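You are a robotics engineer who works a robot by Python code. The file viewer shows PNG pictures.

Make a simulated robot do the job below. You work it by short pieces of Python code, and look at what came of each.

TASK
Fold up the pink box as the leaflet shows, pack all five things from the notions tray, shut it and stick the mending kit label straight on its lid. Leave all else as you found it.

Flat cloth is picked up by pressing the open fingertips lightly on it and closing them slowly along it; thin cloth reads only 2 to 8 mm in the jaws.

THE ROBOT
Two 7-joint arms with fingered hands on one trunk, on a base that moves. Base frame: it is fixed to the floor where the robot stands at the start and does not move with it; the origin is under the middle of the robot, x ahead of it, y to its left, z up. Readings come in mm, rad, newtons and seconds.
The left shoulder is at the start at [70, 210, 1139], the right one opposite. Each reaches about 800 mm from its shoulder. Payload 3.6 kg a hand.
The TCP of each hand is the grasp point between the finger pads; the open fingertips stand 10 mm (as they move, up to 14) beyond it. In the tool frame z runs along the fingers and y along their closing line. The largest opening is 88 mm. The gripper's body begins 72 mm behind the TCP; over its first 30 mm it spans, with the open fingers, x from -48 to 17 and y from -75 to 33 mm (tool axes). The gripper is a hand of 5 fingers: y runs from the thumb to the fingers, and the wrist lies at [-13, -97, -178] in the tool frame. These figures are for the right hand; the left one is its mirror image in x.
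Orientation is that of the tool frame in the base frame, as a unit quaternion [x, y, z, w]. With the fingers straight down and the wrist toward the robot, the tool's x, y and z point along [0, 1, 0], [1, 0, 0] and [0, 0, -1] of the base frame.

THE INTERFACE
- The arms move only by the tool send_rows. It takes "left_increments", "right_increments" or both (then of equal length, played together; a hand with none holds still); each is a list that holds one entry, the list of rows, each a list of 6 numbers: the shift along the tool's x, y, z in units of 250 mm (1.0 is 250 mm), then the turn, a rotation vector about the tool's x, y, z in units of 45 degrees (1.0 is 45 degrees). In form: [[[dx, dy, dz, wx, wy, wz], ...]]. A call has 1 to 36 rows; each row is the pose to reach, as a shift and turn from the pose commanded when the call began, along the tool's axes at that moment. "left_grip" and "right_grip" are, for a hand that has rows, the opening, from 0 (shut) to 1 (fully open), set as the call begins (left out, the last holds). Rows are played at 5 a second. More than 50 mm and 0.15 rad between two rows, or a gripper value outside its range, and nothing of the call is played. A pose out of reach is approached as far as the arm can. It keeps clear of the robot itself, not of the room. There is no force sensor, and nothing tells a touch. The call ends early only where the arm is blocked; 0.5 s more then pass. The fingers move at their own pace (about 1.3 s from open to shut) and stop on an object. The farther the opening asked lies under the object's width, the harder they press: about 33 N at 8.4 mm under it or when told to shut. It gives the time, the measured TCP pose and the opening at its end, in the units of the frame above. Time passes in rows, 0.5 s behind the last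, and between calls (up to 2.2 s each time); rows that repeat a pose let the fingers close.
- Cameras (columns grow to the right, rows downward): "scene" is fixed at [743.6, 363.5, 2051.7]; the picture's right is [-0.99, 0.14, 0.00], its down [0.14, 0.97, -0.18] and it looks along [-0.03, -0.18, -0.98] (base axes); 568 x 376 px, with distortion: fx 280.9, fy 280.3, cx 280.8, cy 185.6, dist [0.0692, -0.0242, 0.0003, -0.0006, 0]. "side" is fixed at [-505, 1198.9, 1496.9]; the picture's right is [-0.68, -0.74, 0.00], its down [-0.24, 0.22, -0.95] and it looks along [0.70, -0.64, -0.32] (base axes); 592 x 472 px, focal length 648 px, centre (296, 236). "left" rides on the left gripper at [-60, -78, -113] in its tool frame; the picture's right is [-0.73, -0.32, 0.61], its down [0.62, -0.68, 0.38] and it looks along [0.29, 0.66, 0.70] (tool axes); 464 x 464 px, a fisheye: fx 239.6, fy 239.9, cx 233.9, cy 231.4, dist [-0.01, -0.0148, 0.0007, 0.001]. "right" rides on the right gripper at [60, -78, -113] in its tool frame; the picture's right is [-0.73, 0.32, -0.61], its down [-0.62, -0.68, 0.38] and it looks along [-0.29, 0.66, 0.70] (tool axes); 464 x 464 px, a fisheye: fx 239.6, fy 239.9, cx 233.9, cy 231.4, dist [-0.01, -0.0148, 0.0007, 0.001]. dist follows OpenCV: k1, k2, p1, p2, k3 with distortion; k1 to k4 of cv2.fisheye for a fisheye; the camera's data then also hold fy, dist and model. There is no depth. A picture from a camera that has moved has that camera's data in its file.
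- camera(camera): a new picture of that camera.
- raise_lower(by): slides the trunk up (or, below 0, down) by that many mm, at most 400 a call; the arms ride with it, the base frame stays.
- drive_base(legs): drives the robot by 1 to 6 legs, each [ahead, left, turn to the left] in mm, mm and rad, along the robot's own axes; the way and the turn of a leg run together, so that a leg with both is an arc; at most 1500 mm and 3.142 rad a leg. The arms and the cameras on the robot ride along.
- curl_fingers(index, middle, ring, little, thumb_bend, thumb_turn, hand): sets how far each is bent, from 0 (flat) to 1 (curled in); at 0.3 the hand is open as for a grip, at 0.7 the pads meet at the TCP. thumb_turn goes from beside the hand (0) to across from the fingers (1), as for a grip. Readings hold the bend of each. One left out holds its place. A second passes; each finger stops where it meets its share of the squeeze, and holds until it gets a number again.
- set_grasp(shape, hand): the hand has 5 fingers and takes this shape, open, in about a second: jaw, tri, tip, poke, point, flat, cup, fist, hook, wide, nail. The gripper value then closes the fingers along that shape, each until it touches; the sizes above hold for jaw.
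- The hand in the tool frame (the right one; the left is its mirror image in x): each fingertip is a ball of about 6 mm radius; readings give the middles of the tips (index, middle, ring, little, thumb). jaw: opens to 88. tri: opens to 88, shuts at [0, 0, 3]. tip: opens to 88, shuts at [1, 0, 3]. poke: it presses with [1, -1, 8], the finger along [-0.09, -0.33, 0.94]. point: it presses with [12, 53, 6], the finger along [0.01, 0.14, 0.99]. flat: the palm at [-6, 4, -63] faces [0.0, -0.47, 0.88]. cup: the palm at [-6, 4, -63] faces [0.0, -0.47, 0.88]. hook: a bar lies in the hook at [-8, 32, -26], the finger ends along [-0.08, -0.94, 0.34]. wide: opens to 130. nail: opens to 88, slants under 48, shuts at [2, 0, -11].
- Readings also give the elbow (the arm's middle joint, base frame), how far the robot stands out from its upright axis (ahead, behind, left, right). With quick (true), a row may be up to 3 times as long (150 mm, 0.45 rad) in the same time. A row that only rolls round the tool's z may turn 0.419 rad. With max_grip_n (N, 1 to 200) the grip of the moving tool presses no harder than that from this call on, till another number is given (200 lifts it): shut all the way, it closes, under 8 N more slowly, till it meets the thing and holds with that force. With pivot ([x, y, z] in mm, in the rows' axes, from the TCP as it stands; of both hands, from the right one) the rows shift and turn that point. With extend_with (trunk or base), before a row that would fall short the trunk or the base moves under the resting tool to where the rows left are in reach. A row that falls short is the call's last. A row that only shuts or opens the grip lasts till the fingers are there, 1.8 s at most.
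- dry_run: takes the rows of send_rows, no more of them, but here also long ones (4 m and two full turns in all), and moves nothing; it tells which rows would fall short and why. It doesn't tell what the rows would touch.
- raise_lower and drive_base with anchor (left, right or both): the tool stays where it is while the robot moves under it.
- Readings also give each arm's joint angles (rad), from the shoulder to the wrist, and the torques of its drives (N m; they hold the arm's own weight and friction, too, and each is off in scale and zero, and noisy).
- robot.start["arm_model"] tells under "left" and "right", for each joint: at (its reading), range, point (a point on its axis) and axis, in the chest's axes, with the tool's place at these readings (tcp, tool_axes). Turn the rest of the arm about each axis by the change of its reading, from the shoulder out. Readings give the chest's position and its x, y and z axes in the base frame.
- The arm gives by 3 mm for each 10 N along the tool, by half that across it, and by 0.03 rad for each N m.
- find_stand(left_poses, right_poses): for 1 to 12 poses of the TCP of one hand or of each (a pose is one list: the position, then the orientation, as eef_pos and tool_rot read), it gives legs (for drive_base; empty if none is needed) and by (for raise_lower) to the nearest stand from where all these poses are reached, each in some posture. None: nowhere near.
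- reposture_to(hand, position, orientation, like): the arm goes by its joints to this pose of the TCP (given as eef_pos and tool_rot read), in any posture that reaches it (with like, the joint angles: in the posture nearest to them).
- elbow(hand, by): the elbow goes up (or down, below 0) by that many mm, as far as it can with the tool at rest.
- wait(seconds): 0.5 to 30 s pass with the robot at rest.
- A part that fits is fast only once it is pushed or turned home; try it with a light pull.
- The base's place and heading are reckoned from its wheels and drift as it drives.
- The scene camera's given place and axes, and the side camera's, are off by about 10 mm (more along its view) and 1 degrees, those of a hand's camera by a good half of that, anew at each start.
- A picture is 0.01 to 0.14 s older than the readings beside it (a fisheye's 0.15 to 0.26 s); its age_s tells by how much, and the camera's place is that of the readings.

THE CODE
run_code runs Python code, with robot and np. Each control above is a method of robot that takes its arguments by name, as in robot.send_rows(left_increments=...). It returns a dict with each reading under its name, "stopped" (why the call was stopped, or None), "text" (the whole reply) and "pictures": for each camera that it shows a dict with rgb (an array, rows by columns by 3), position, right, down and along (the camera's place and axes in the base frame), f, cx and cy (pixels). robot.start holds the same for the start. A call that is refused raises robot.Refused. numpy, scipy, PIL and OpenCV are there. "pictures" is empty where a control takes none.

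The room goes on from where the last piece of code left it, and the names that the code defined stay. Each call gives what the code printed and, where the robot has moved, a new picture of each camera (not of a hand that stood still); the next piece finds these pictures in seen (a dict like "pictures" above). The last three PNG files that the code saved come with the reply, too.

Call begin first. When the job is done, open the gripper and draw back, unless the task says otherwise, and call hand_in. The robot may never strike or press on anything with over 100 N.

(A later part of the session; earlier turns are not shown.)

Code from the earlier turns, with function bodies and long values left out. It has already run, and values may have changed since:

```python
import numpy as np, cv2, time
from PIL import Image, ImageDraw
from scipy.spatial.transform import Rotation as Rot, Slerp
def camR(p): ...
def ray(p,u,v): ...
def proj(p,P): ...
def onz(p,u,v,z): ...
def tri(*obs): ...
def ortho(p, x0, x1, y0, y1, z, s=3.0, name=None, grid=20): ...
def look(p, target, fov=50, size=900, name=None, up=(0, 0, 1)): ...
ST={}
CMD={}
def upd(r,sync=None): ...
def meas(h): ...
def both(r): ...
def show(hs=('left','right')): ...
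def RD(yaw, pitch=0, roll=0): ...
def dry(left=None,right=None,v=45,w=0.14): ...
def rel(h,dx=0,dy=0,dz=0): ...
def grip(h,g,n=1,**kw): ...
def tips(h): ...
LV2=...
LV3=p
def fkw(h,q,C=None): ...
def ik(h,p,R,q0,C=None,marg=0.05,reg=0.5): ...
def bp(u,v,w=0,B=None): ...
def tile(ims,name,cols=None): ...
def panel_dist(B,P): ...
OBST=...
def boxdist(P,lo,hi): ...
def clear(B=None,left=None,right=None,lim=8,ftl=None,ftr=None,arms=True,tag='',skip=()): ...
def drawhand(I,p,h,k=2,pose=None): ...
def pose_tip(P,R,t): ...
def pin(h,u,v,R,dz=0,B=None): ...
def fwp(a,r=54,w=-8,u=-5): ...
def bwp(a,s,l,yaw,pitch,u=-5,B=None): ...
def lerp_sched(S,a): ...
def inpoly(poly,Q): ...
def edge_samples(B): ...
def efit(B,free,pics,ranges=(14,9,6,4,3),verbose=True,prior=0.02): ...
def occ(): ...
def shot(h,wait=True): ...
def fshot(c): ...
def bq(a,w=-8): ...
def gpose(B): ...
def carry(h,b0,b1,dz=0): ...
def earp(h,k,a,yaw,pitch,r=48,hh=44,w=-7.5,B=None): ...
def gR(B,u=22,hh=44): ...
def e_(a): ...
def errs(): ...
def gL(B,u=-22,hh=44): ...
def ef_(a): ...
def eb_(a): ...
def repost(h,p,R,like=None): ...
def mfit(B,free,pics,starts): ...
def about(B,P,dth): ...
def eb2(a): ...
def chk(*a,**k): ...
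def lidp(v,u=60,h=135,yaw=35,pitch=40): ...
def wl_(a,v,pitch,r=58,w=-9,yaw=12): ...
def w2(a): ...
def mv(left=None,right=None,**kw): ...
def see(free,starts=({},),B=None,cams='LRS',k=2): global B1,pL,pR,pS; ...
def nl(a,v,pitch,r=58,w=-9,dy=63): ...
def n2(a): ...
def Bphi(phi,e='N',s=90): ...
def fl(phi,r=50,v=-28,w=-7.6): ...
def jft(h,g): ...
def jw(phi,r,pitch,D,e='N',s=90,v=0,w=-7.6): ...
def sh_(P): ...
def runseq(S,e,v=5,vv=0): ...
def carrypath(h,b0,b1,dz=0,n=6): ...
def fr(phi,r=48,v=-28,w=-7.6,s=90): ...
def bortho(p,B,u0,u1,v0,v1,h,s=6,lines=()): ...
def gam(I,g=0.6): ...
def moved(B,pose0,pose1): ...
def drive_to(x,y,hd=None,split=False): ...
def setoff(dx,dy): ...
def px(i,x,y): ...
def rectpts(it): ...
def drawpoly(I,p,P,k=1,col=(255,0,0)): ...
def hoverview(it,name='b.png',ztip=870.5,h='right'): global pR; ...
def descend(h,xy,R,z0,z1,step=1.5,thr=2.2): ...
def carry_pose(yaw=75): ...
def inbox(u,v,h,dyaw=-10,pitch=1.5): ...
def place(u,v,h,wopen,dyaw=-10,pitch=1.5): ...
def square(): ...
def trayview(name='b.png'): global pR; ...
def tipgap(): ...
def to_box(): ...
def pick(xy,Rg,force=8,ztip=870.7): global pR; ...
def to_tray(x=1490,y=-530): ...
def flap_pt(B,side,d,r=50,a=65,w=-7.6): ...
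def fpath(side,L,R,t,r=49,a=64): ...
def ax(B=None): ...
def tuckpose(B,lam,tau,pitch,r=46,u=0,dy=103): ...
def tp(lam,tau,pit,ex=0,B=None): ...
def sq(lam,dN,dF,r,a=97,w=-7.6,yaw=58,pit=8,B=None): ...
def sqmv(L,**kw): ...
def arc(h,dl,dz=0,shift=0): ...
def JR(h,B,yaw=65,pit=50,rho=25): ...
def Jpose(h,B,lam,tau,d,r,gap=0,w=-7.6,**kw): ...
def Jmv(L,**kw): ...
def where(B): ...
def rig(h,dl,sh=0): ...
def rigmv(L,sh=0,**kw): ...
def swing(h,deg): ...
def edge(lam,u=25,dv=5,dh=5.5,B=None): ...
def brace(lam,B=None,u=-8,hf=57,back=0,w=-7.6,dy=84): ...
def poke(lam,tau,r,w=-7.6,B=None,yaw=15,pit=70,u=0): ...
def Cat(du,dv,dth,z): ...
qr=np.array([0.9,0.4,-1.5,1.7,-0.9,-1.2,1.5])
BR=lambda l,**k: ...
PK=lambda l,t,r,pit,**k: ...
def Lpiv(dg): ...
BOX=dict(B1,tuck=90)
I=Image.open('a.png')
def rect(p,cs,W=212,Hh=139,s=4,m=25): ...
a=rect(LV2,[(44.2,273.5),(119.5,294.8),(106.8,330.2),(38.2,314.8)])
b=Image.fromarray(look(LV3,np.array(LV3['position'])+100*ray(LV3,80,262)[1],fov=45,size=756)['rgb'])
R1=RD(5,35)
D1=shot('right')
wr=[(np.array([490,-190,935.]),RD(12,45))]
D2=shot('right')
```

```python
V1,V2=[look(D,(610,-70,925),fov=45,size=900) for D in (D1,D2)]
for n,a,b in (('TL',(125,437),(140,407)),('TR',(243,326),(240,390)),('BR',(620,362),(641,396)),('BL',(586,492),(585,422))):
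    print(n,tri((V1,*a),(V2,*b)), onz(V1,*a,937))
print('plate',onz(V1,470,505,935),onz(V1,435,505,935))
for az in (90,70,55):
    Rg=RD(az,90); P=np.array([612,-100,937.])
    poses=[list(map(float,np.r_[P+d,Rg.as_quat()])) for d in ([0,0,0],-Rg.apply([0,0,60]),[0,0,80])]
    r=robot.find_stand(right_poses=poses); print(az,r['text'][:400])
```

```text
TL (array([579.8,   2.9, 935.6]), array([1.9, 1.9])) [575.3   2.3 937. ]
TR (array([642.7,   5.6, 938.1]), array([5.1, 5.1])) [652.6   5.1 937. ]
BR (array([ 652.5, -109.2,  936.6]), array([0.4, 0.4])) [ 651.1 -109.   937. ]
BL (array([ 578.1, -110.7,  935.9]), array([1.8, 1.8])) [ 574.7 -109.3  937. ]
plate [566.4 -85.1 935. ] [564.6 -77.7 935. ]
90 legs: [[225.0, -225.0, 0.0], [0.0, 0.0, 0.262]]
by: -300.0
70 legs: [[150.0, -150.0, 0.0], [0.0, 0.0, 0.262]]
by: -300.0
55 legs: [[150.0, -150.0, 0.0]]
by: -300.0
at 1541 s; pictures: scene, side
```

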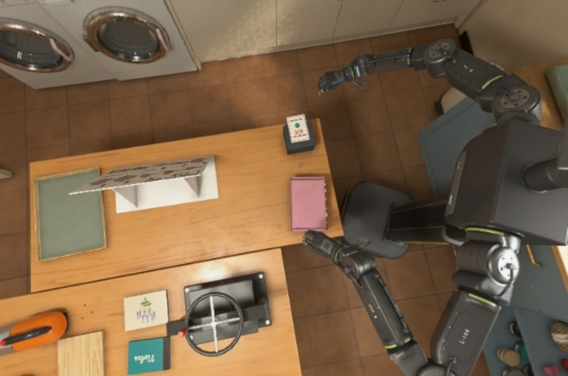

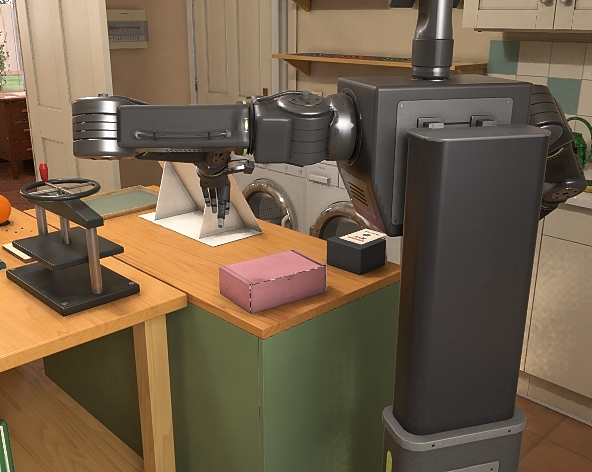

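```python
assert mv(right=[(np.array([440,-120,1060.]),RD(10,40))],v=30)
upd(robot.set_grasp(shape='tri',hand='right'))
TRI={}
for g in (1,0.4,0.2,0.1,0):
    grip('right',g,n=6,max_grip_n=8); upd(robot.wait(seconds=1.0)); TRI[g]=np.array(ST['right_fingertips']); print(g,ST['right_grip_width'],ST['right_fingertips'])
def Cw(x,y,hd,z): return (np.array([x,y,z],float),Rot.from_euler('z',hd,degrees=True).as_matrix())
for st in ((150,-100,0,1050),(150,-100,0,1130),(150,-200,15,1050),(150,-200,15,1130),(200,-300,30,1130),(150,0,-10,1050)):
    out=[]
    for az in (90,75):
        best=None
        for q0 in (qr,np.array([0.2,0.5,-0.4,1.7,2.2,-0.7,-1.8]),np.array([0,0,-0.6,1.3,-0.2,0.6,0.2])):
            q,e=ik('right',np.array([614,-103,936.5]),RD(az,90),q0,C=Cw(*st),reg=.3); el=fkw('right',q,Cw(*st))[2][3]
            out.append(f'{az}: e{e:.0f} {q.round(1).tolist()} el{el.round().tolist()}')
    print(st); print('   '+'\n   '.join(out))
```

```text
1 83.2 [[7.0, 49.5, 2.0], [-7.1, 50.0, 3.8], [-20.1, -6.3, -46.4], [-30.7, -7.3, -52.0], [0.2, -50.2, 1.1]]
0.4 35.8 [[7.6, 24.0, 3.7], [-7.3, 23.2, 2.7], [-20.1, -6.3, -46.4], [-29.8, -7.5, -52.1], [0.6, -24.8, 1.6]]
0.2 18.2 [[7.2, 15.0, 2.9], [-7.3, 13.5, 2.1], [-21.8, -5.6, -46.8], [-30.3, -6.7, -51.9], [0.4, -15.2, 2.4]]
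0.1 9.8 [[7.2, 10.1, 2.6], [-7.7, 10.9, 3.3], [-21.8, -5.6, -46.8], [-30.1, -6.3, -52.3], [0.4, -11.3, 2.0]]
0 0.0 [[5.2, 1.7, 3.2], [-8.7, 0.6, 3.9], [-21.3, -4.4, -55.0], [-30.6, -3.5, -60.0], [-0.1, -3.2, 2.2]]
(150, -100, 0, 1050)
   90: e77 [1.7, 0.6, -2.4, 1.9, -1.7, -1.4, 3.0] el[485.0, -465.0, 1051.0]
   90: e0 [0.4, 0.3, -0.4, 1.6, 2.6, -1.1, -1.6] el[359.0, -385.0, 785.0]
   90: e0 [0.6, 0.5, -0.7, 1.6, -0.1, 1.0, 1.3] el[383.0, -441.0, 824.0]
   75: e32 [1.6, 0.6, -2.4, 1.9, -1.7, -1.4, 3.0] el[481.0, -472.0, 1040.0]
   75: e0 [0.2, 0.3, -0.3, 1.8, 2.5, -0.8, -1.7] el[317.0, -383.0, 766.0]
   75: e0 [0.4, 0.6, -0.7, 1.8, -0.1, 0.7, 1.0] el[350.0, -456.0, 811.0]
(150, -100, 0, 1130)
   90: e79 [1.5, 0.6, -2.4, 1.8, -1.8, -1.4, 3.0] el[486.0, -456.0, 1082.0]
   90: e0 [0.4, 0.2, -0.4, 1.4, 2.6, -1.3, -1.7] el[348.0, -368.0, 855.0]
   90: e0 [0.5, 0.4, -0.8, 1.4, -0.1, 1.2, 1.1] el[376.0, -423.0, 889.0]
   75: e36 [1.4, 0.6, -2.3, 1.7, -1.8, -1.4, 3.0] el[477.0, -464.0, 1059.0]
   75: e0 [0.2, 0.2, -0.3, 1.6, 2.5, -1.0, -1.9] el[301.0, -366.0, 837.0]
   75: e0 [0.3, 0.5, -0.7, 1.6, -0.1, 0.9, 0.9] el[334.0, -433.0, 871.0]
(150, -200, 15, 1050)
   90: e41 [1.6, 0.7, -2.4, 1.9, -1.7, -1.4, 3.0] el[561.0, -490.0, 1043.0]
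   90: e0 [0.3, 0.3, -0.3, 1.8, 2.5, -0.9, -1.7] el[391.0, -440.0, 771.0]
   90: e0 [0.4, 0.6, -0.6, 1.8, -0.1, 0.8, 1.1] el[432.0, -497.0, 812.0]
   75: e0 [1.3, 0.8, -2.0, 1.9, -1.8, -1.2, 3.0] el[537.0, -527.0, 987.0]
   75: e0 [0.1, 0.2, -0.3, 1.9, 2.4, -0.6, -1.8] el[347.0, -433.0, 754.0]
   75: e0 [0.2, 0.5, -0.6, 1.9, -0.0, 0.5, 0.8] el[395.0, -499.0, 791.0]
(150, -200, 15, 1130)
   90: e45 [1.4, 0.6, -2.3, 1.8, -1.8, -1.4, 3.0] el[556.0, -482.0, 1065.0]
   90: e0 [0.2, 0.2, -0.3, 1.5, 2.6, -1.1, -1.8] el[373.0, -426.0, 841.0]
   90: e0 [0.4, 0.5, -0.7, 1.5, -0.1, 1.0, 0.9] el[419.0, -484.0, 878.0]
   75: e2 [1.3, 0.7, -2.2, 1.7, -1.8, -1.4, 3.0] el[545.0, -491.0, 1038.0]
   75: e0 [0.0, 0.2, -0.2, 1.7, 2.5, -0.9, -2.0] el[323.0, -417.0, 827.0]
   75: e0 [0.2, 0.5, -0.6, 1.7, -0.1, 0.8, 0.7] el[376.0, -487.0, 858.0]
(200, -300, 30, 1130)
   90: e0 [1.2, 0.7, -2.1, 1.8, -1.9, -1.3, 3.0] el[653.0, -498.0, 1034.0]
   90: e0 [-0.0, 0.2, -0.2, 1.8, 2.5, -0.9, -2.0] el[413.0, -481.0, 827.0]
   90: e0 [0.1, 0.5, -0.6, 1.8, -0.0, 0.8, 0.7] el[485.0, -536.0, 860.0]
   75: e0 [1.0, 0.8, -1.9, 1.9, -1.8, -1.3, 2.6] el[632.0, -520.0, 995.0]
   75: e0 [-0.1, 0.0, -0.2, 1.9, 2.4, -0.7, -2.1] el[355.0, -464.0, 822.0]
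   75: e0 [-0.0, 0.4, -0.5, 1.9, -0.1, 0.6, 0.5] el[427.0, -527.0, 838.0]
(150, 0, -10, 1050)
   90: e0 [0.7, 0.5, -0.8, 1.4, -0.1, 1.2, 1.4] el[351.0, -378.0, 847.0]
   90: e0 [0.5, 0.3, -0.4, 1.4, 2.6, -1.3, -1.5] el[339.0, -320.0, 804.0]
   90: e0 [0.7, 0.5, -0.8, 1.4, -0.1, 1.2, 1.4] el[350.0, -376.0, 844.0]
   75: e70 [1.7, 0.6, -2.4, 1.9, -1.7, -1.4, 3.0] el[407.0, -428.0, 1049.0]
   75: e0 [0.4, 0.3, -0.4, 1.6, 2.6, -1.0, -1.6] el[297.0, -323.0, 783.0]
   75: e0 [0.5, 0.5, -0.7, 1.6, -0.1, 0.9, 1.2] el[309.0, -388.0, 825.0]
at 1561 s; pictures: scene, right, side
```

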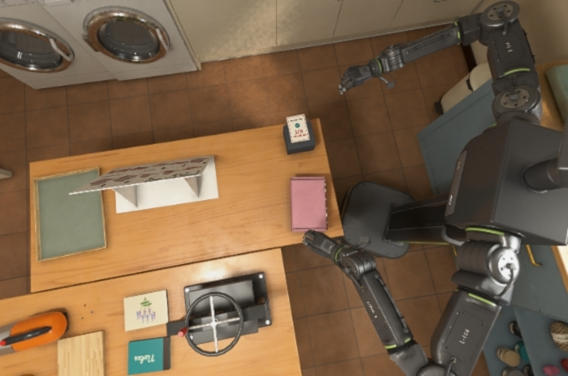

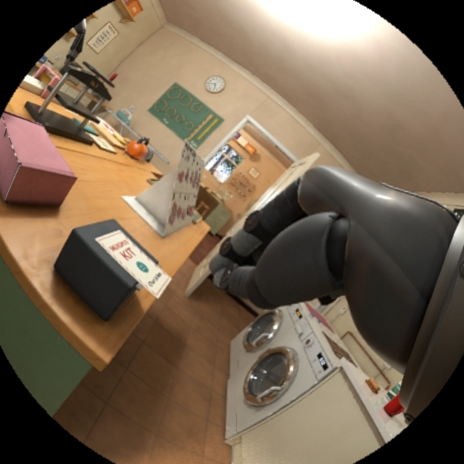

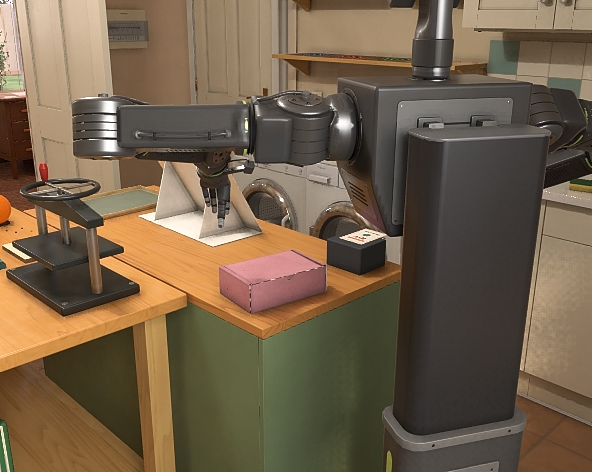

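```python
pC=fshot('scene')
for n,u,v,z in (('sideboard corner floor',418,133,0),('sideboard front floor',430,170,0),('bin floor',437,102,0),('bin top',485,68,600),('table corner',320,118,861),('table corner2',342,237,861),('wall floor',380,32,0)):
    print(n,onz(pC,u,v,z).round())
a=ortho(pC,-700,800,-1100,700,0,s=0.6,grid=100); a.save('a.png')
```

```text
sideboard corner floor [-397. -258.    0.]
sideboard front floor [-417.   36.    0.]
bin floor [-594. -480.    0.]
bin top [-503. -387.  600.]
table corner [ 492. -135.  861.]
table corner2 [494. 399. 861.]
wall floor [ -288. -1140.     0.]
at 1561 s; pictures: a.png
```

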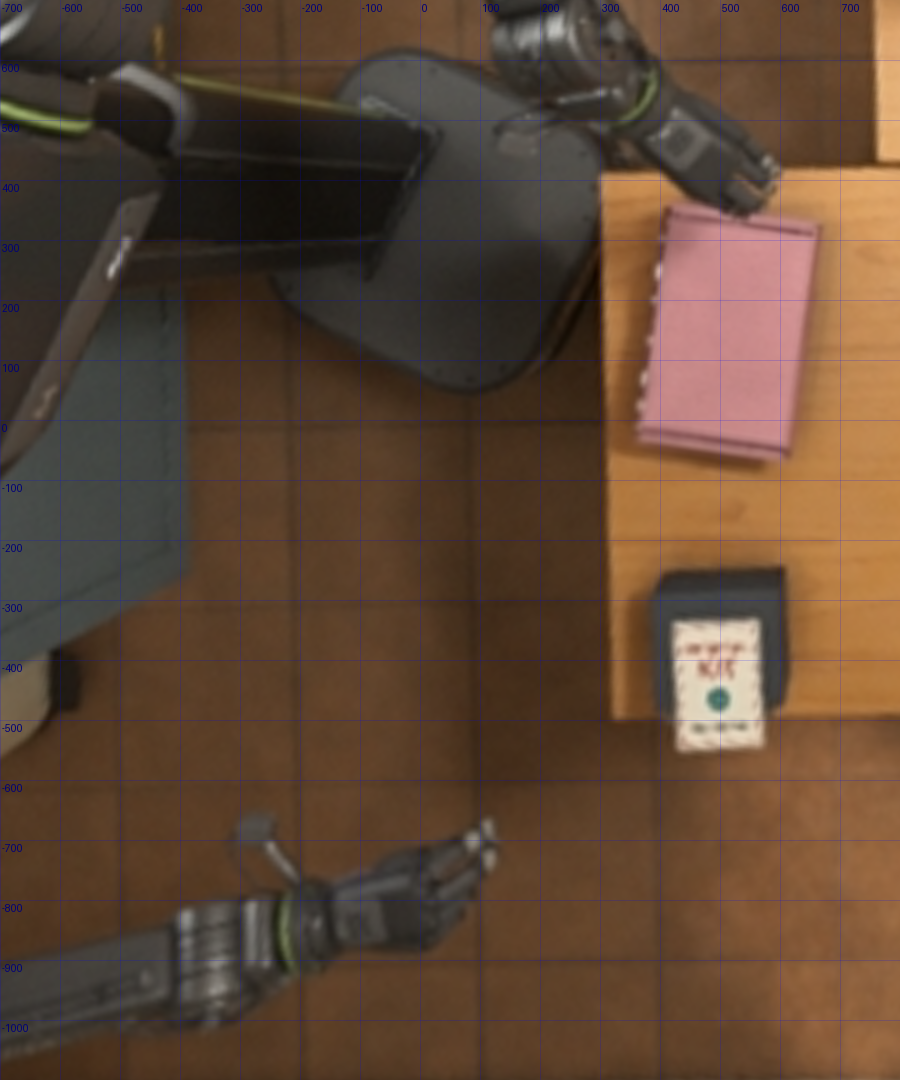

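```python
assert mv(left=[(CMD['left'][0]+[20,30,220],RD(BOX['th']+90-30,15))],right=[(CMD['right'][0]+[0,0,70],RD(15,50))],v=35,grip={'right':0.35})
show()
both(robot.drive_base(legs=[[0,0,float(-ST['robot x, y, heading'][2])]]))
drive_to(125,-200,np.radians(15))
show()
```

```text
left pos [ 661.1  444.7 1307.4] err [-1.4 -0.5  4.4] rot err deg [ 0.2  0.3 -0. ] w 82.1 q [2.14, 1.61, -1.63, 2.3, 1.43, -1.19, 0.59] elb [459.8, 789.1, 1333.1]
right pos [ 441.6 -119.7 1129.4] err [ 1.6  0.3 -0.6] rot err deg [ 0.1  0.1 -0.2] w 30.2 q [0.86, 1.45, -1.31, 1.82, 0.53, 0.5, 0.75] elb [-10.6, -127.9, 1288.7]
t 1569.3 base [134.5, -213.2, 0.264] chest [135.5, -210.9, 1326.5] out [543.0, 267.0, 583.0, 574.0] trunk [-861.0, 79.0]
left pos [ 469.   205.  1306.4] err [0. 0. 0.] rot err deg [0. 0. 0.] w 82.1 q [2.14, 1.61, -1.63, 2.31, 1.42, -1.18, 0.59] elb [84.4, 311.7, 1334.3]
right pos [ 705.4 -353.1 1128.9] err [0. 0. 0.] rot err deg [0. 0. 0.] w 30.2 q [0.86, 1.45, -1.31, 1.82, 0.53, 0.5, 0.76] elb [389.4, -668.8, 1288.4]
at 1569 s; pictures: scene, right, left, side
```

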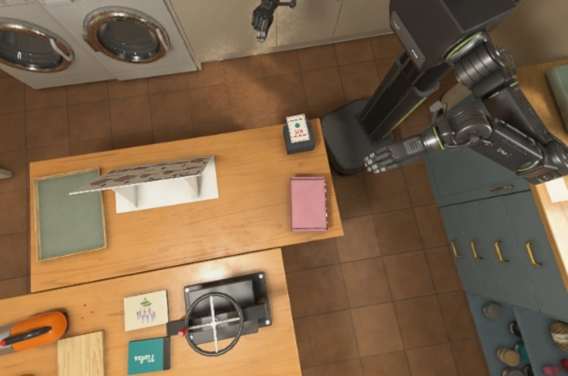

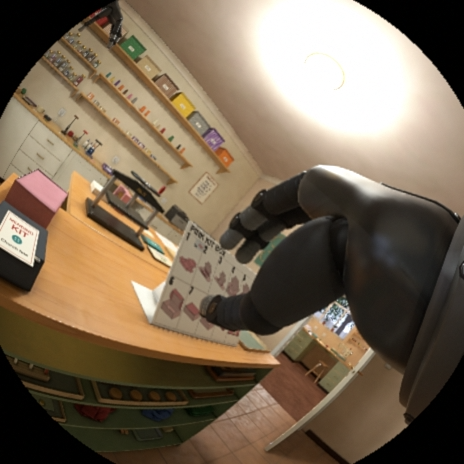

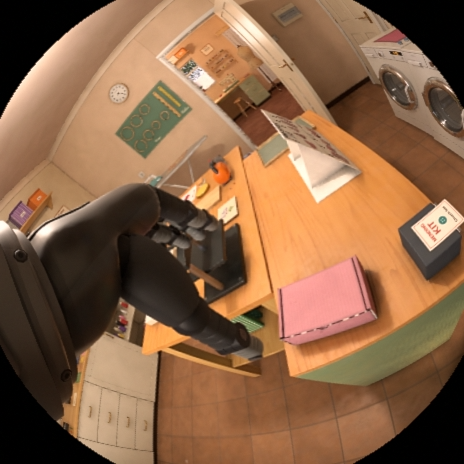

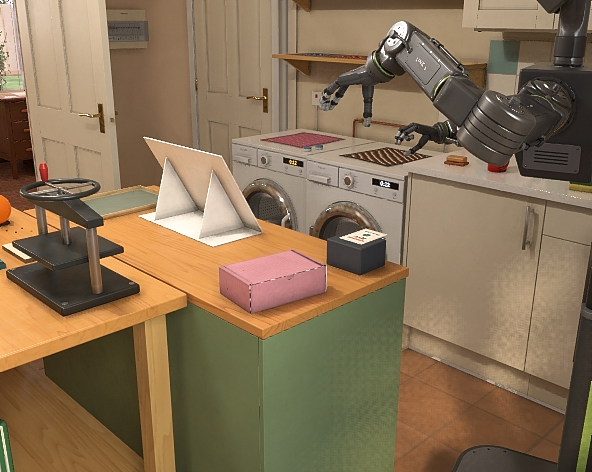

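```python
both(robot.raise_lower(by=-230))
Rg=RD(90,90)
ok=mv(right=[(np.array([650,-260,950.]),RD(55,75)),(np.array([614,-200,945.]),Rg)],v=30,w=0.1); show(['right'])
wl=[(np.array([545,40,1070.]),RD(-55,10))]
clear(BOX,left=wl[0],lim=40)
mv(left=wl,v=30,hold=1); show(['left'])
dry(right=[np.array([614,-100,937.]),np.array([614,-130,1020.])])
pL=shot('left'); pR=shot('right',False)
tile([look(p,(614,-80,935),fov=60,size=900)['rgb'] for p in (pL,pR)],'a.png')
```

```text
right pos [ 614.  -200.5  943. ] err [ 0.  -0.5 -2. ] rot err deg [-0.2 -0.2  0. ] w 30.2 q [0.8, 0.98, -1.35, 1.66, 0.6, 1.15, 0.59] elb [456.3, -590.0, 963.9]
 hands 214 (ixT/ixT) 
left pos [ 544.8   41.8 1069.6] err [-0.2  1.8 -0.4] rot err deg [-0.1 -0.1 -0.1] w 82.1 q [1.96, 1.06, -1.62, 1.94, 2.14, -1.0, -0.38] elb [235.1, 297.5, 1161.2]
every row is in reach
right fingertips at the last pose, as now bent (base frame): [[606.0, -128.0, 1040.0], [621.0, -126.0, 1040.0], [635.0, -177.0, 1013.0], [644.0, -182.0, 1012.0], [614.0, -128.0, 996.0]]
at 1579 s; pictures: scene, right, left, side, a.png
```

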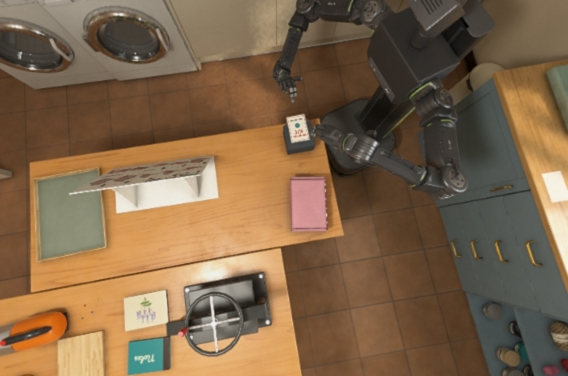

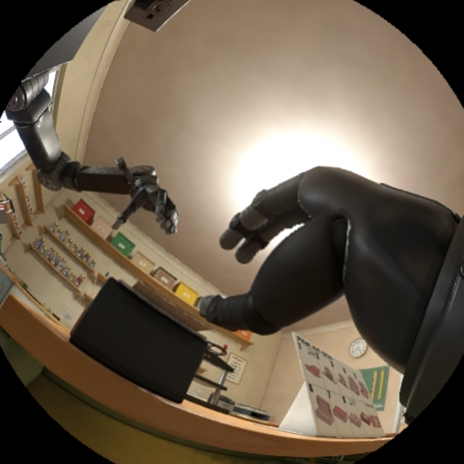

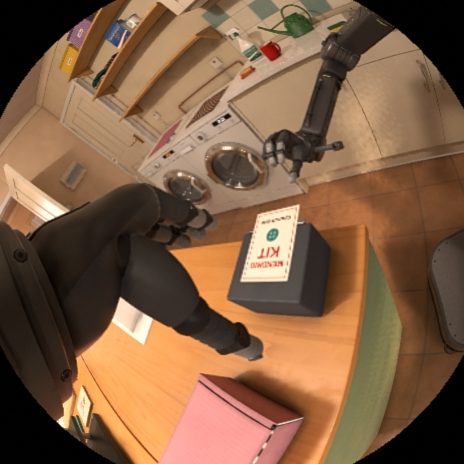

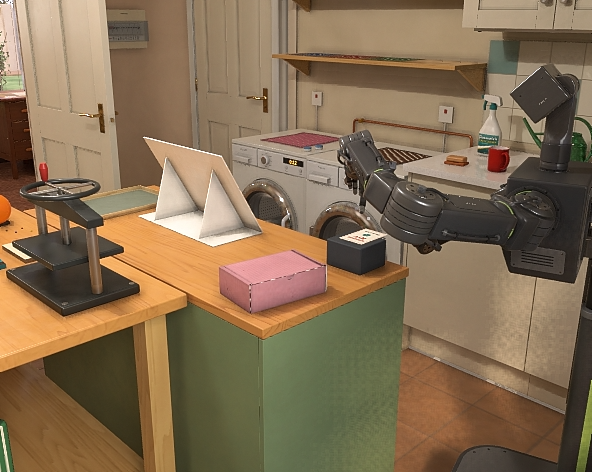

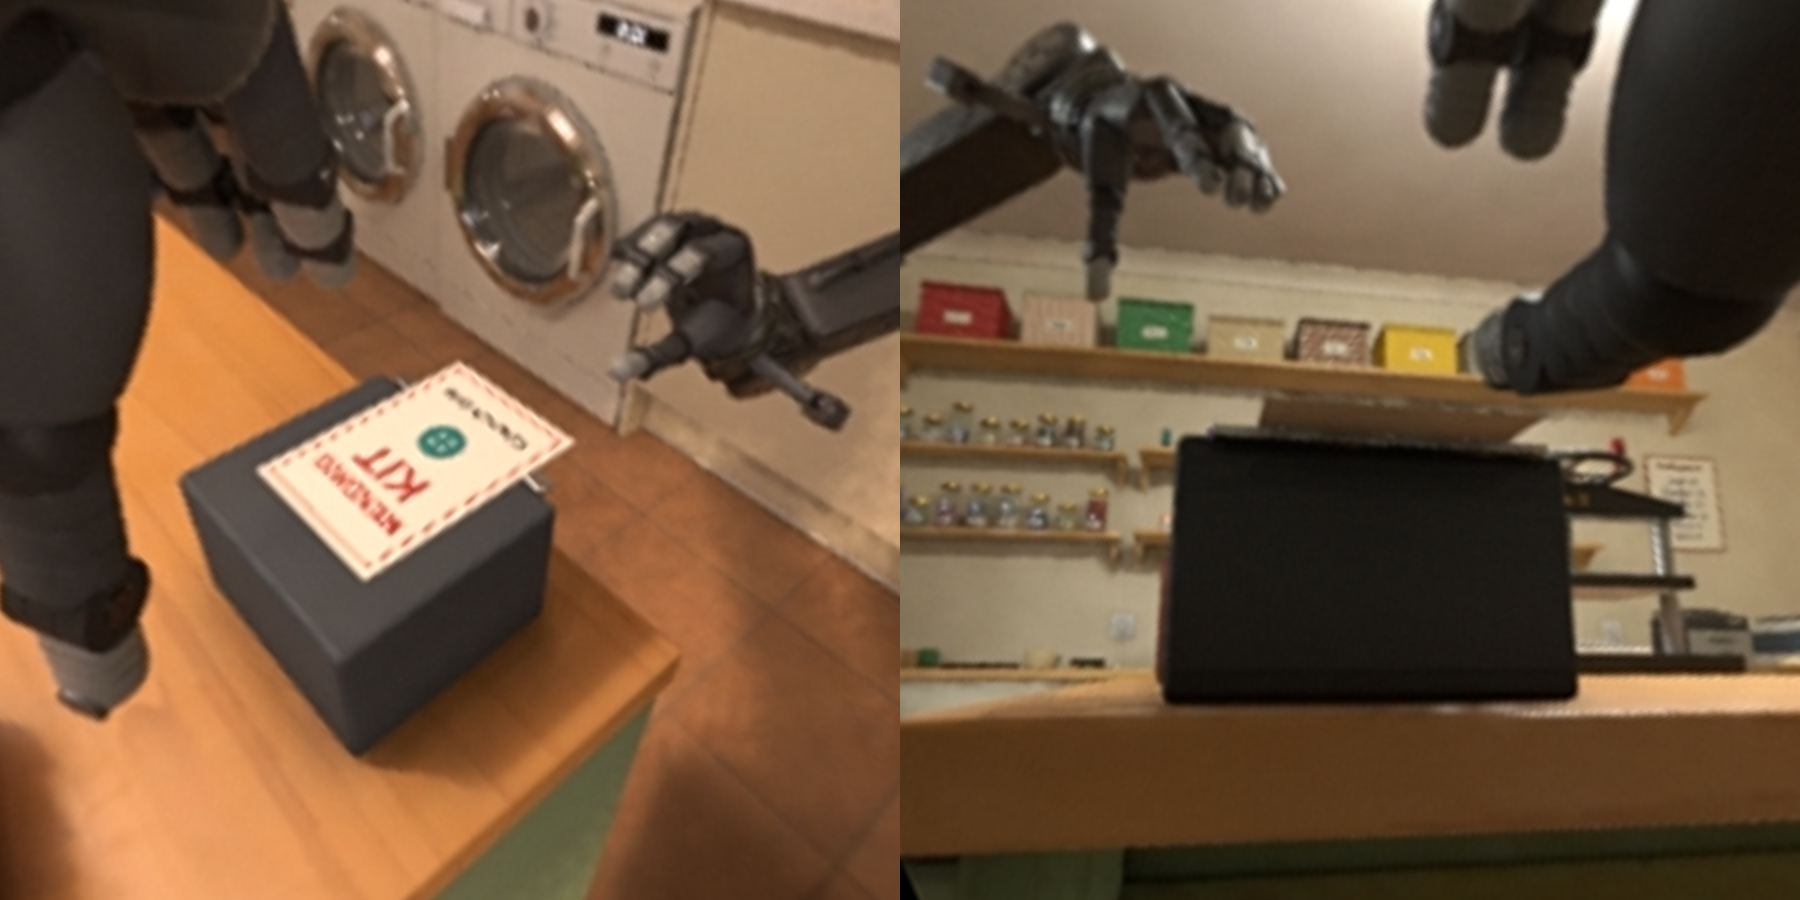

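```python
VL,VR=[look(p,(614,-80,935),fov=60,size=900) for p in (pL,pR)]
print('BL',tri((VL,575,441),(VR,362,396))); print('BR',tri((VL,459,361),(VR,649,415)))
for n,a in (('BR',(459,361)),('BL',(575,441)),('TL',(365,580)),('TR',(256,467)),('plate L',(545,490)),('disp TL',(337,662)),('disp TR',(180,482)),('disp BL',(555,512))): print(n,onz(VL,*a,936.5))
print('table corner',onz(VL,680,657,861))
ortho(pL,540,700,-140,50,936.5,s=5,name='a.png',grid=10)
```

```text
BL (array([ 581.5, -124.1,  935.1]), array([0.3, 0.3]))
BR (array([ 658. , -125.3,  935.2]), array([0.1, 0.1]))
BR [ 656.6 -124.   936.5]
BL [ 580.9 -123.1  936.5]
TL [582.3 -10.1 936.5]
TR [659.3 -11.5 936.5]
plate L [569.6 -92.1 936.5]
disp TL [561.7  17.3 936.5]
disp TR [672.5  16.4 936.5]
disp BL [558.7 -86.3 936.5]
table corner [ 504.2 -119.1  861. ]
at 1579 s; pictures: a.png
```

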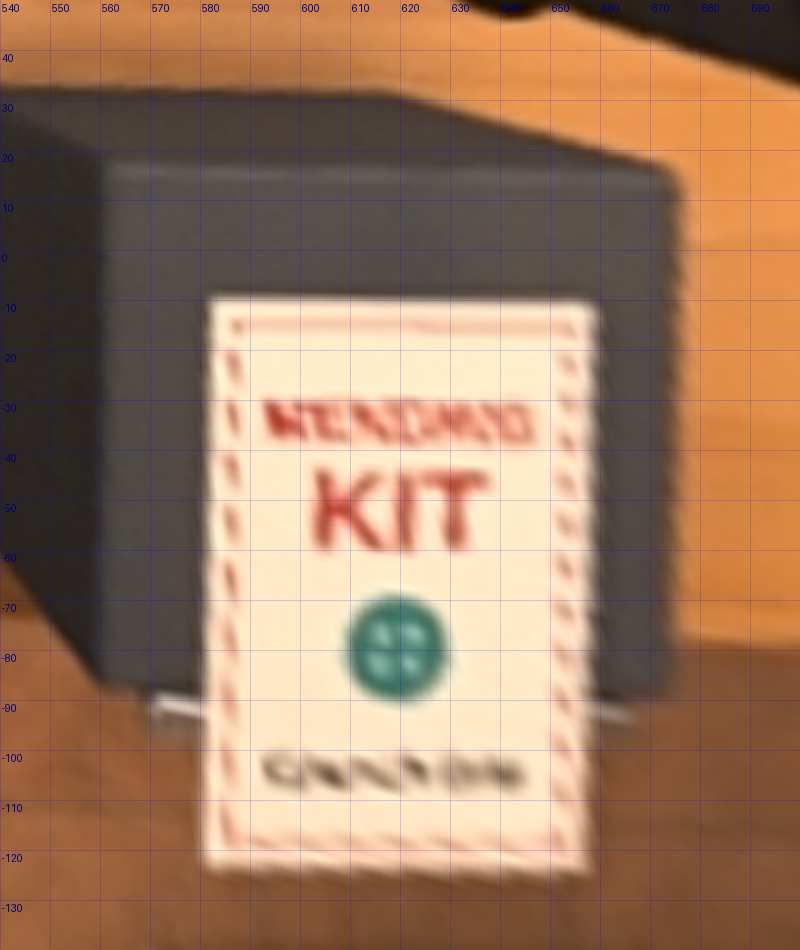

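```python
setoffX=dict(OBST); OBST['disp']=((559,-99,861),(677,18,936)); OBST['table']=((504,-122,0),(1760,403,861))
Rg=RD(89.1,90); Pg=np.array([619.8,-116.5,935.3])
clear(BOX,right=(Pg,Rg),lim=30)
assert mv(right=[(Pg+[0,-40,1],Rg)],v=15,hold=1,grip={'right':0.28})
assert mv(right=[(Pg+[0,0,1],Rg)],v=6,hold=2)
show(['right']); print(tips('right').round(1))
pL=shot('left'); pR=shot('right',False)
tile([look(p,Pg,fov=40,size=800)['rgb'] for p in (pL,pR)],'a.png')
```

```text
hands 156 (ixT/ixT) R-disp:thT=9,th2=17,ixT=19
right pos [ 620.8 -118.5  933.8] err [ 1.  -2.  -2.5] rot err deg [ 0.  -0.   0.1] w 25.1 q [0.83, 0.75, -1.35, 1.57, 0.61, 1.03, 0.51] elb [483.7, -532.1, 936.0]
[[ 613.4 -115.9  951.8]
 [ 628.2 -116.   951.6]
 [ 641.3 -164.5  928. ]
 [ 651.5 -170.8  927. ]
 [ 620.4 -116.6  915. ]]
at 1583 s; pictures: scene, right, side, a.png
```

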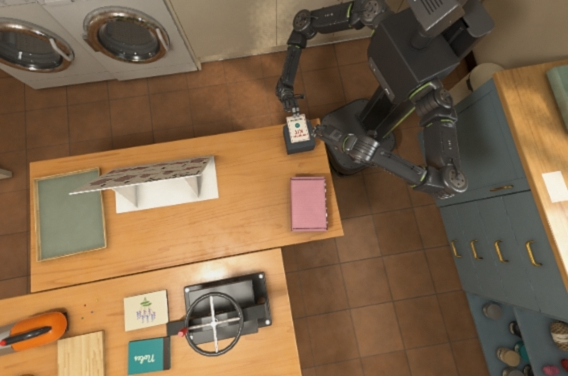

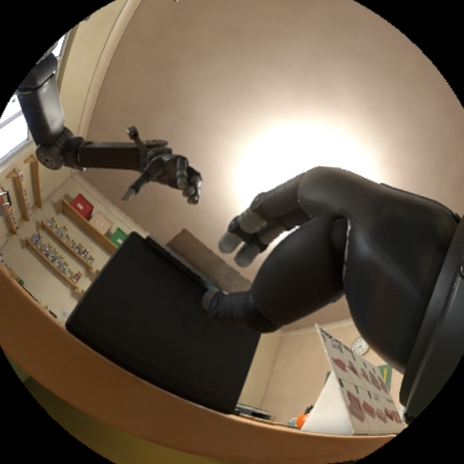

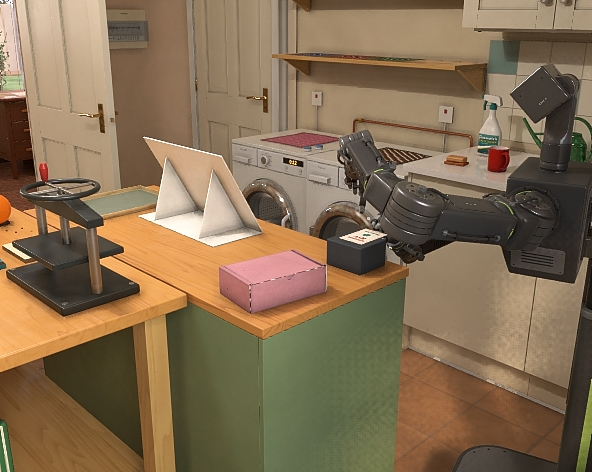

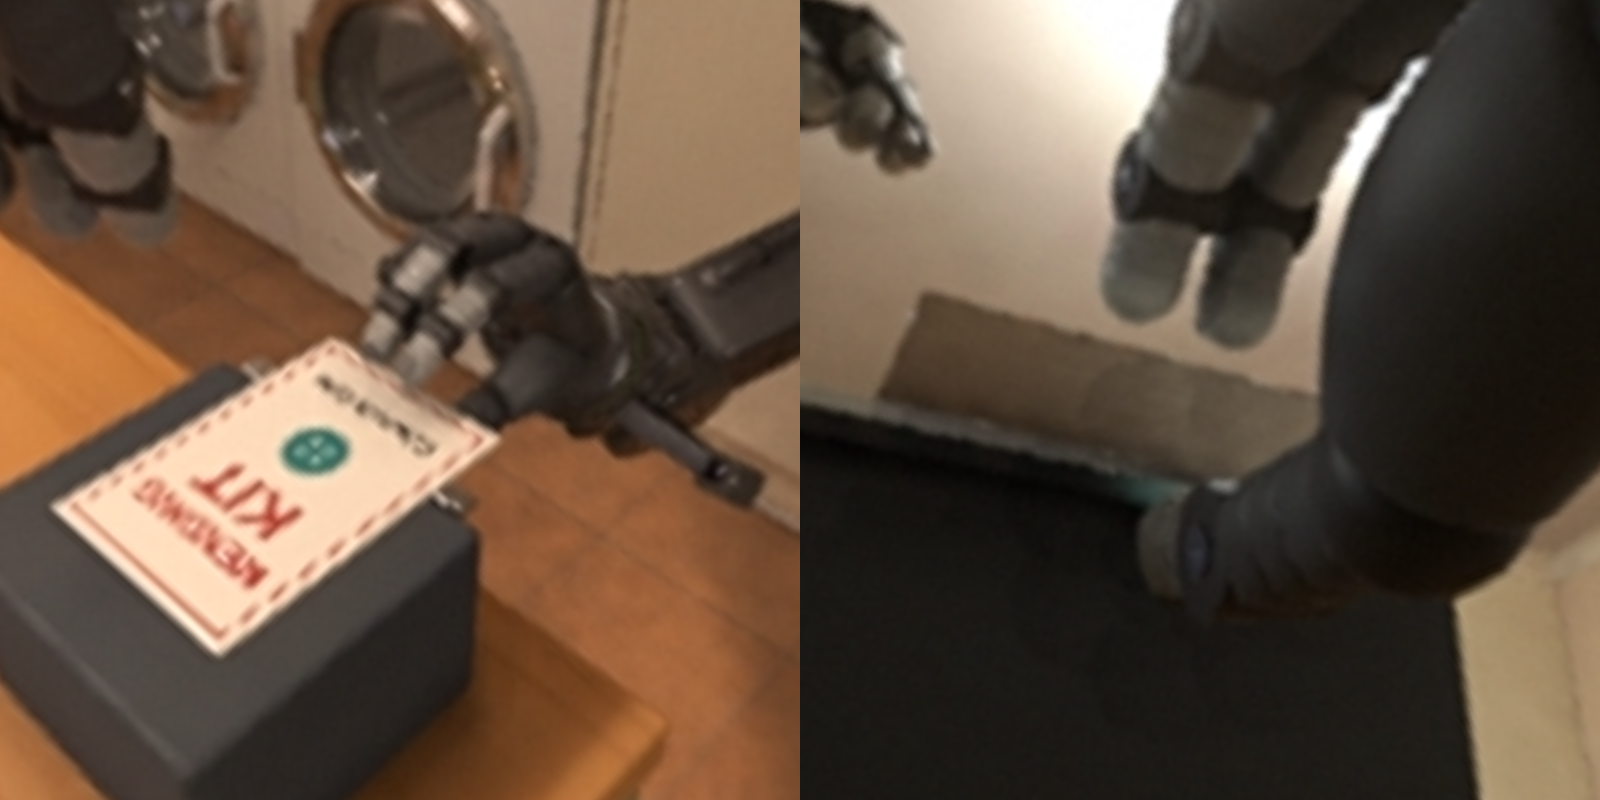

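```python
assert mv(right=[CMD['right'][0]+[-0.7,2.5,1.8]],v=3,hold=2)
print(meas('right')[0])
grip('right',0.1,n=5,max_grip_n=7); print(meas('right')[0],tips('right')[[0,1,4]].round(1))
grip('right',0,n=10,max_grip_n=7); upd(robot.wait(seconds=1))
show(['right']); print(tips('right')[[0,1,4]].round(1))
pL=shot('left'); pR=shot('right',False)
tile([look(p,Pg,fov=40,size=800)['rgb'] for p in (pL,pR)],'a.png')
```

```text
[ 618.7 -114.7  936.4]
[ 618.7 -114.8  936.3] [[ 612.  -111.8  946.9]
 [ 626.  -112.   945.5]
 [ 619.1 -111.2  925.1]]
right pos [ 618.7 -114.8  936.3] err [-0.4 -0.8 -1.8] rot err deg [ 0.  -0.   0.1] w 0.0 q [0.83, 0.75, -1.35, 1.58, 0.61, 1.02, 0.5] elb [483.7, -532.1, 936.0]
[[ 610.9 -111.3  941. ]
 [ 625.4 -111.7  941.6]
 [ 619.3 -112.2  932.7]]
at 1590 s; pictures: scene, right, side, a.png
```

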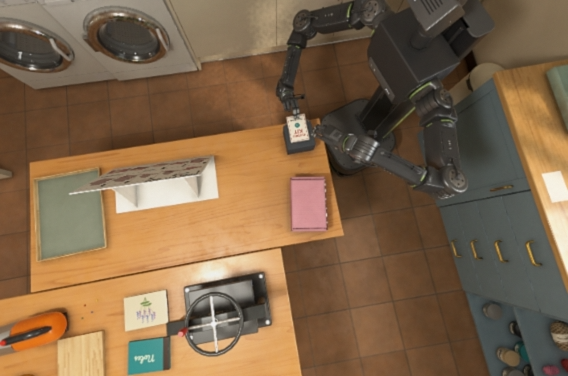

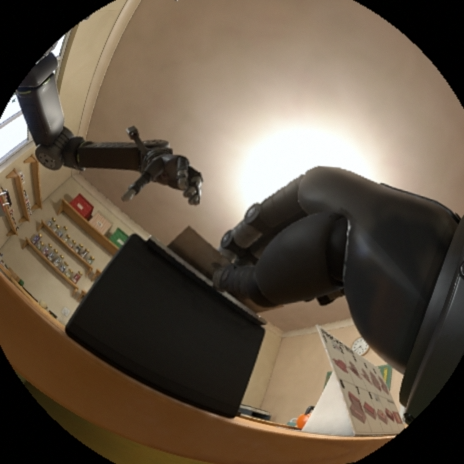

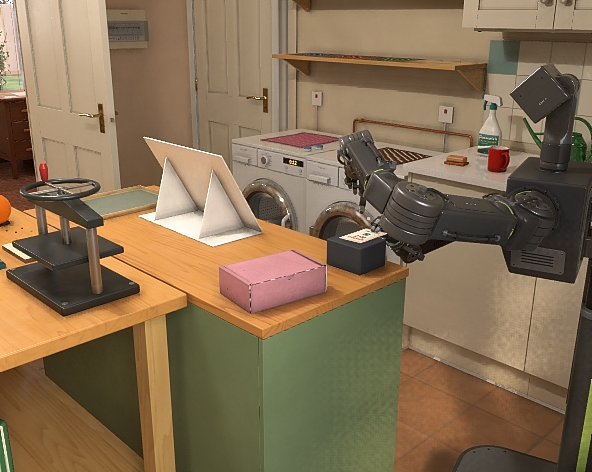

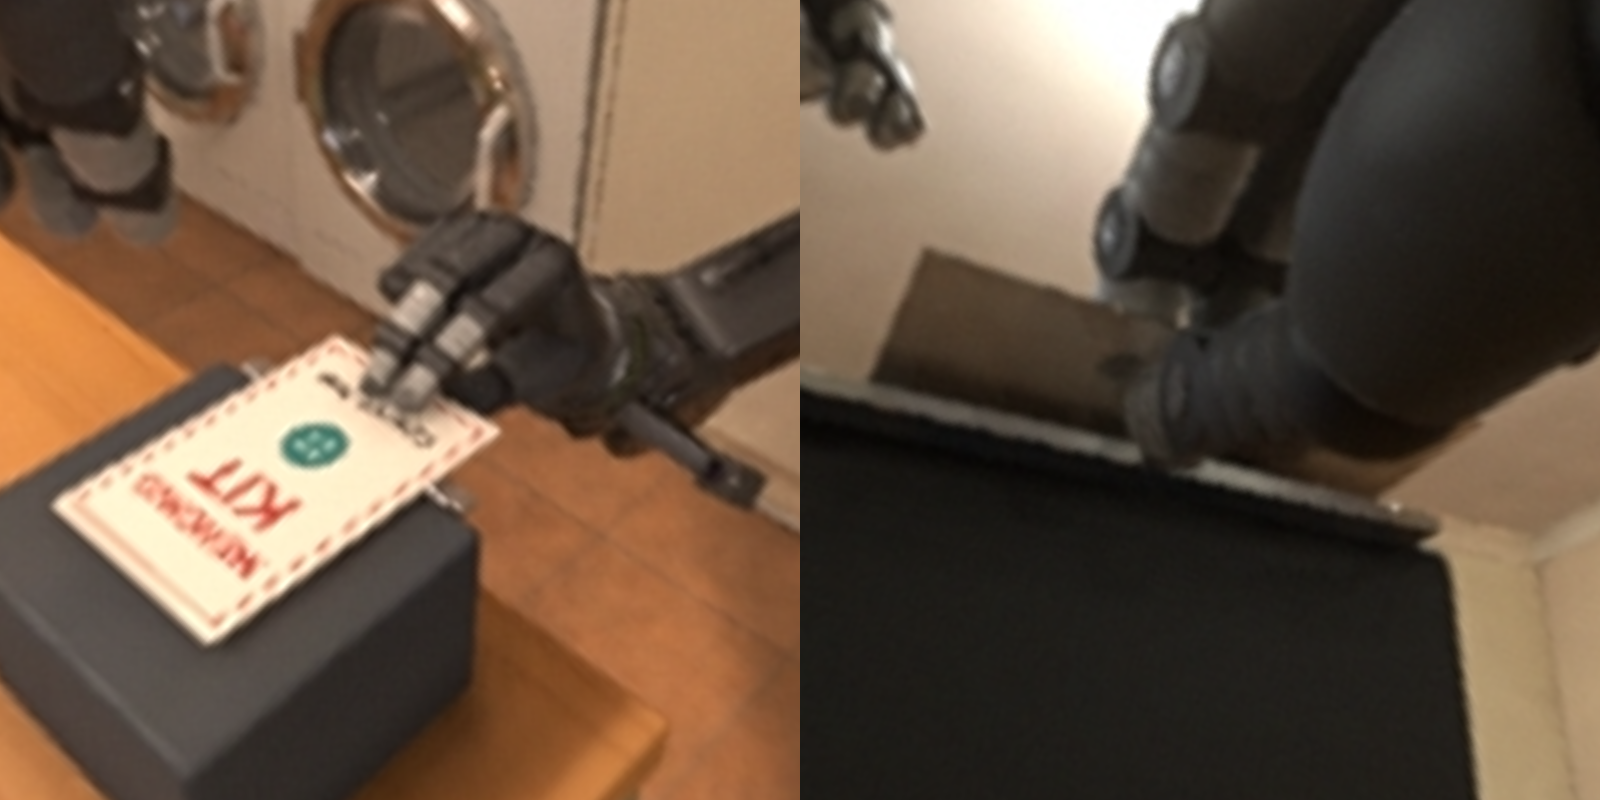

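```python
p=CMD['right'][0].copy()
assert mv(right=[p+[0,-3,5],p+[0,-10,16]],v=2.5,hold=2)
show(['right'])
pL=shot('left'); pR=shot('right',False)
tile([look(p_,Pg+[0,20,10],fov=50,size=800)['rgb'] for p_ in (pL,pR)],'a.png')
```

```text
right pos [ 619.6 -125.   952.6] err [ 0.5 -1.  -1.5] rot err deg [ 0.  -0.   0.3] w 0.0 q [0.84, 0.79, -1.34, 1.64, 0.63, 1.0, 0.52] elb [482.5, -540.2, 944.4]
at 1593 s; pictures: scene, right, side, a.png
```

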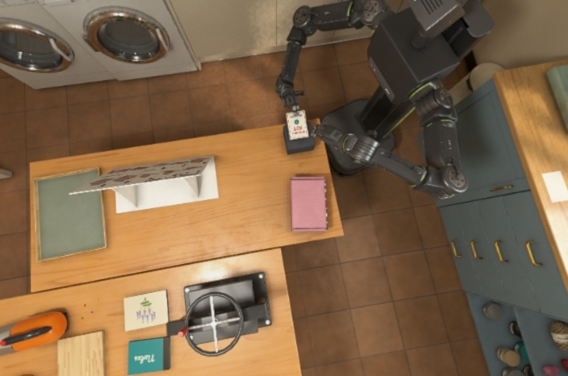

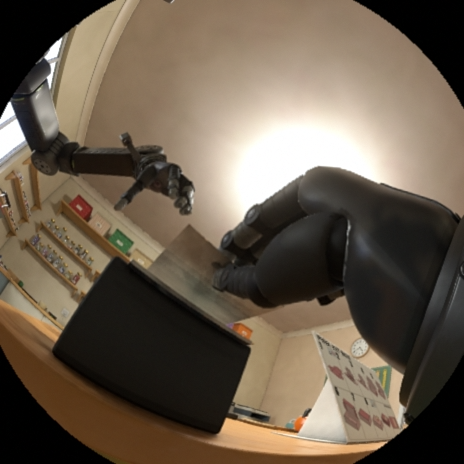

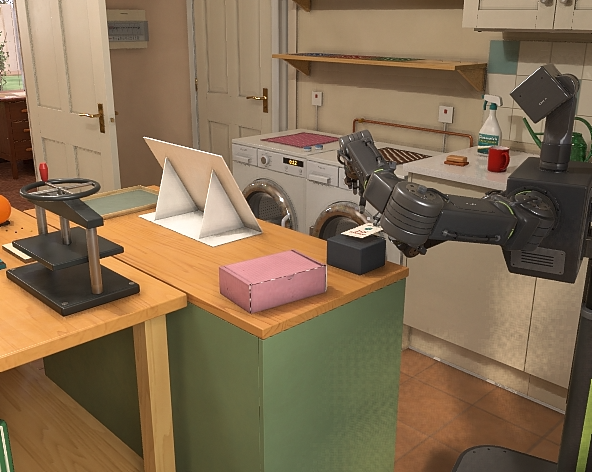

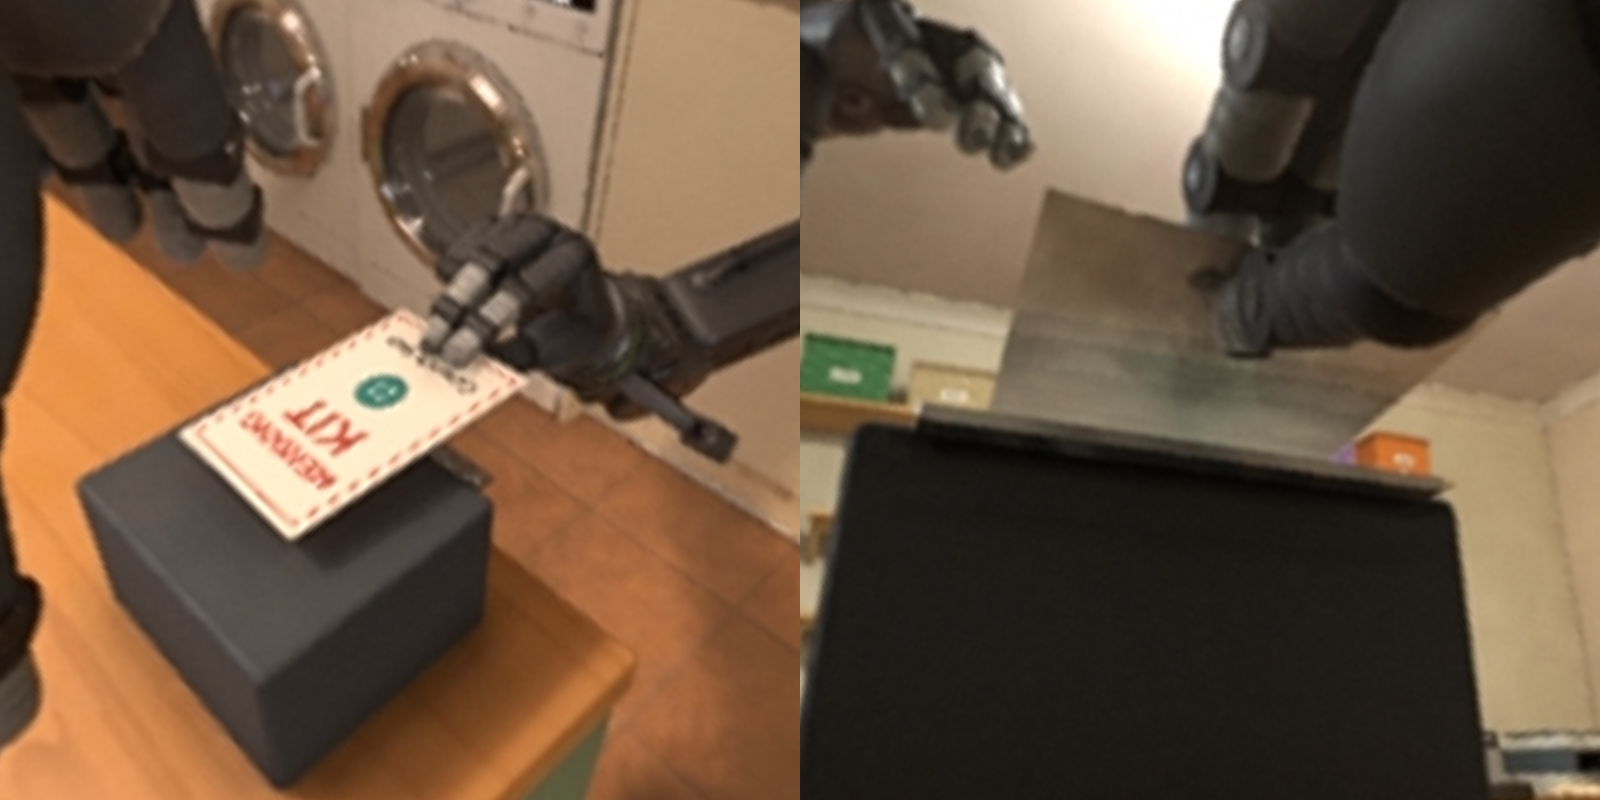

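```python
assert mv(right=[rel('right',dy=-35,dz=45)],v=10)
both(robot.raise_lower(by=140))
pL=shot('left'); pR=shot('right',False)
Bx=dict(BOX,x=BOX['x']+4,y=BOX['y']-13); U,V,H=ax(Bx)
tmL=np.array([9,89,-16.])
Rpl=RD(Bx['th']+90,77); Ppl=bp(19,-47,96,Bx)
Lp=pose_tip(bp(19,44,82,Bx),RD(Bx['th']+90-55,-12),tmL)
def CB(du,dv,dth,z):
    p=bp(du,dv,0,Bx); return Cw(p[0],p[1],Bx['th']+90+dth,z)
for st in ((-60,-570,0,1240),(-40,-570,-12,1240),(-20,-560,-17,1240),(-60,-570,-8,1180)):
    C=CB(*st); q,e=ik('right',Ppl,Rpl,np.array([0.5,0.5,-1,1.6,0,0.8,0.3]),C=C,reg=.3); ql,el=ik('left',*Lp,np.array([1.8,1,-2,1.8,2.1,-.6,-.7]),C=C,reg=.3)
    print(st,C[0].round(),q.round(2).tolist(),round(e),fkw('right',q,C)[2][3].round(),ql.round(2).tolist(),round(el))
show()
```

```text
(-60, -570, 0, 1240) [  87.  404. 1240.] [-0.05, 0.15, -0.54, 1.7, 0.97, 0.67, -0.99] 0 [124. 154. 933.] [1.77, 0.19, -2.22, 1.36, 1.91, -0.6, 0.07] 0
(-40, -570, -12, 1240) [  83.  384. 1240.] [0.03, -0.05, -0.64, 1.51, 0.73, 0.59, -0.84] 0 [115. 182. 935.] [1.78, 0.6, -2.2, 1.64, 1.6, -0.64, 0.28] 0
(-20, -560, -17, 1240) [  90.  363. 1240.] [0.02, -0.16, -0.68, 1.44, 0.59, 0.58, -0.78] 0 [113. 190. 939.] [1.77, 0.84, -2.15, 1.8, 1.45, -0.7, 0.35] 0
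(-60, -570, -8, 1180) [  87.  404. 1180.] [-0.03, -0.02, -0.52, 1.8, 0.96, 0.41, -1.11] 0 [111. 198. 872.] [1.93, 0.43, -2.23, 1.58, 1.85, -0.67, 0.19] 0
left pos [ 544.5   42.2 1209.8] err [-0.2 -0.1  0.3] rot err deg [0. 0. 0.] w 82.1 q [1.96, 1.07, -1.61, 1.94, 2.14, -1.0, -0.38] elb [234.0, 298.9, 1300.5]
right pos [ 619.6 -160.4 1138. ] err [-0.1 -0.1  0.2] rot err deg [0.  0.  0.2] w 0.0 q [0.89, 0.94, -1.31, 1.78, 0.67, 0.96, 0.57] elb [477.0, -578.6, 1113.3]
at 1597 s; pictures: scene, right, left, side
```

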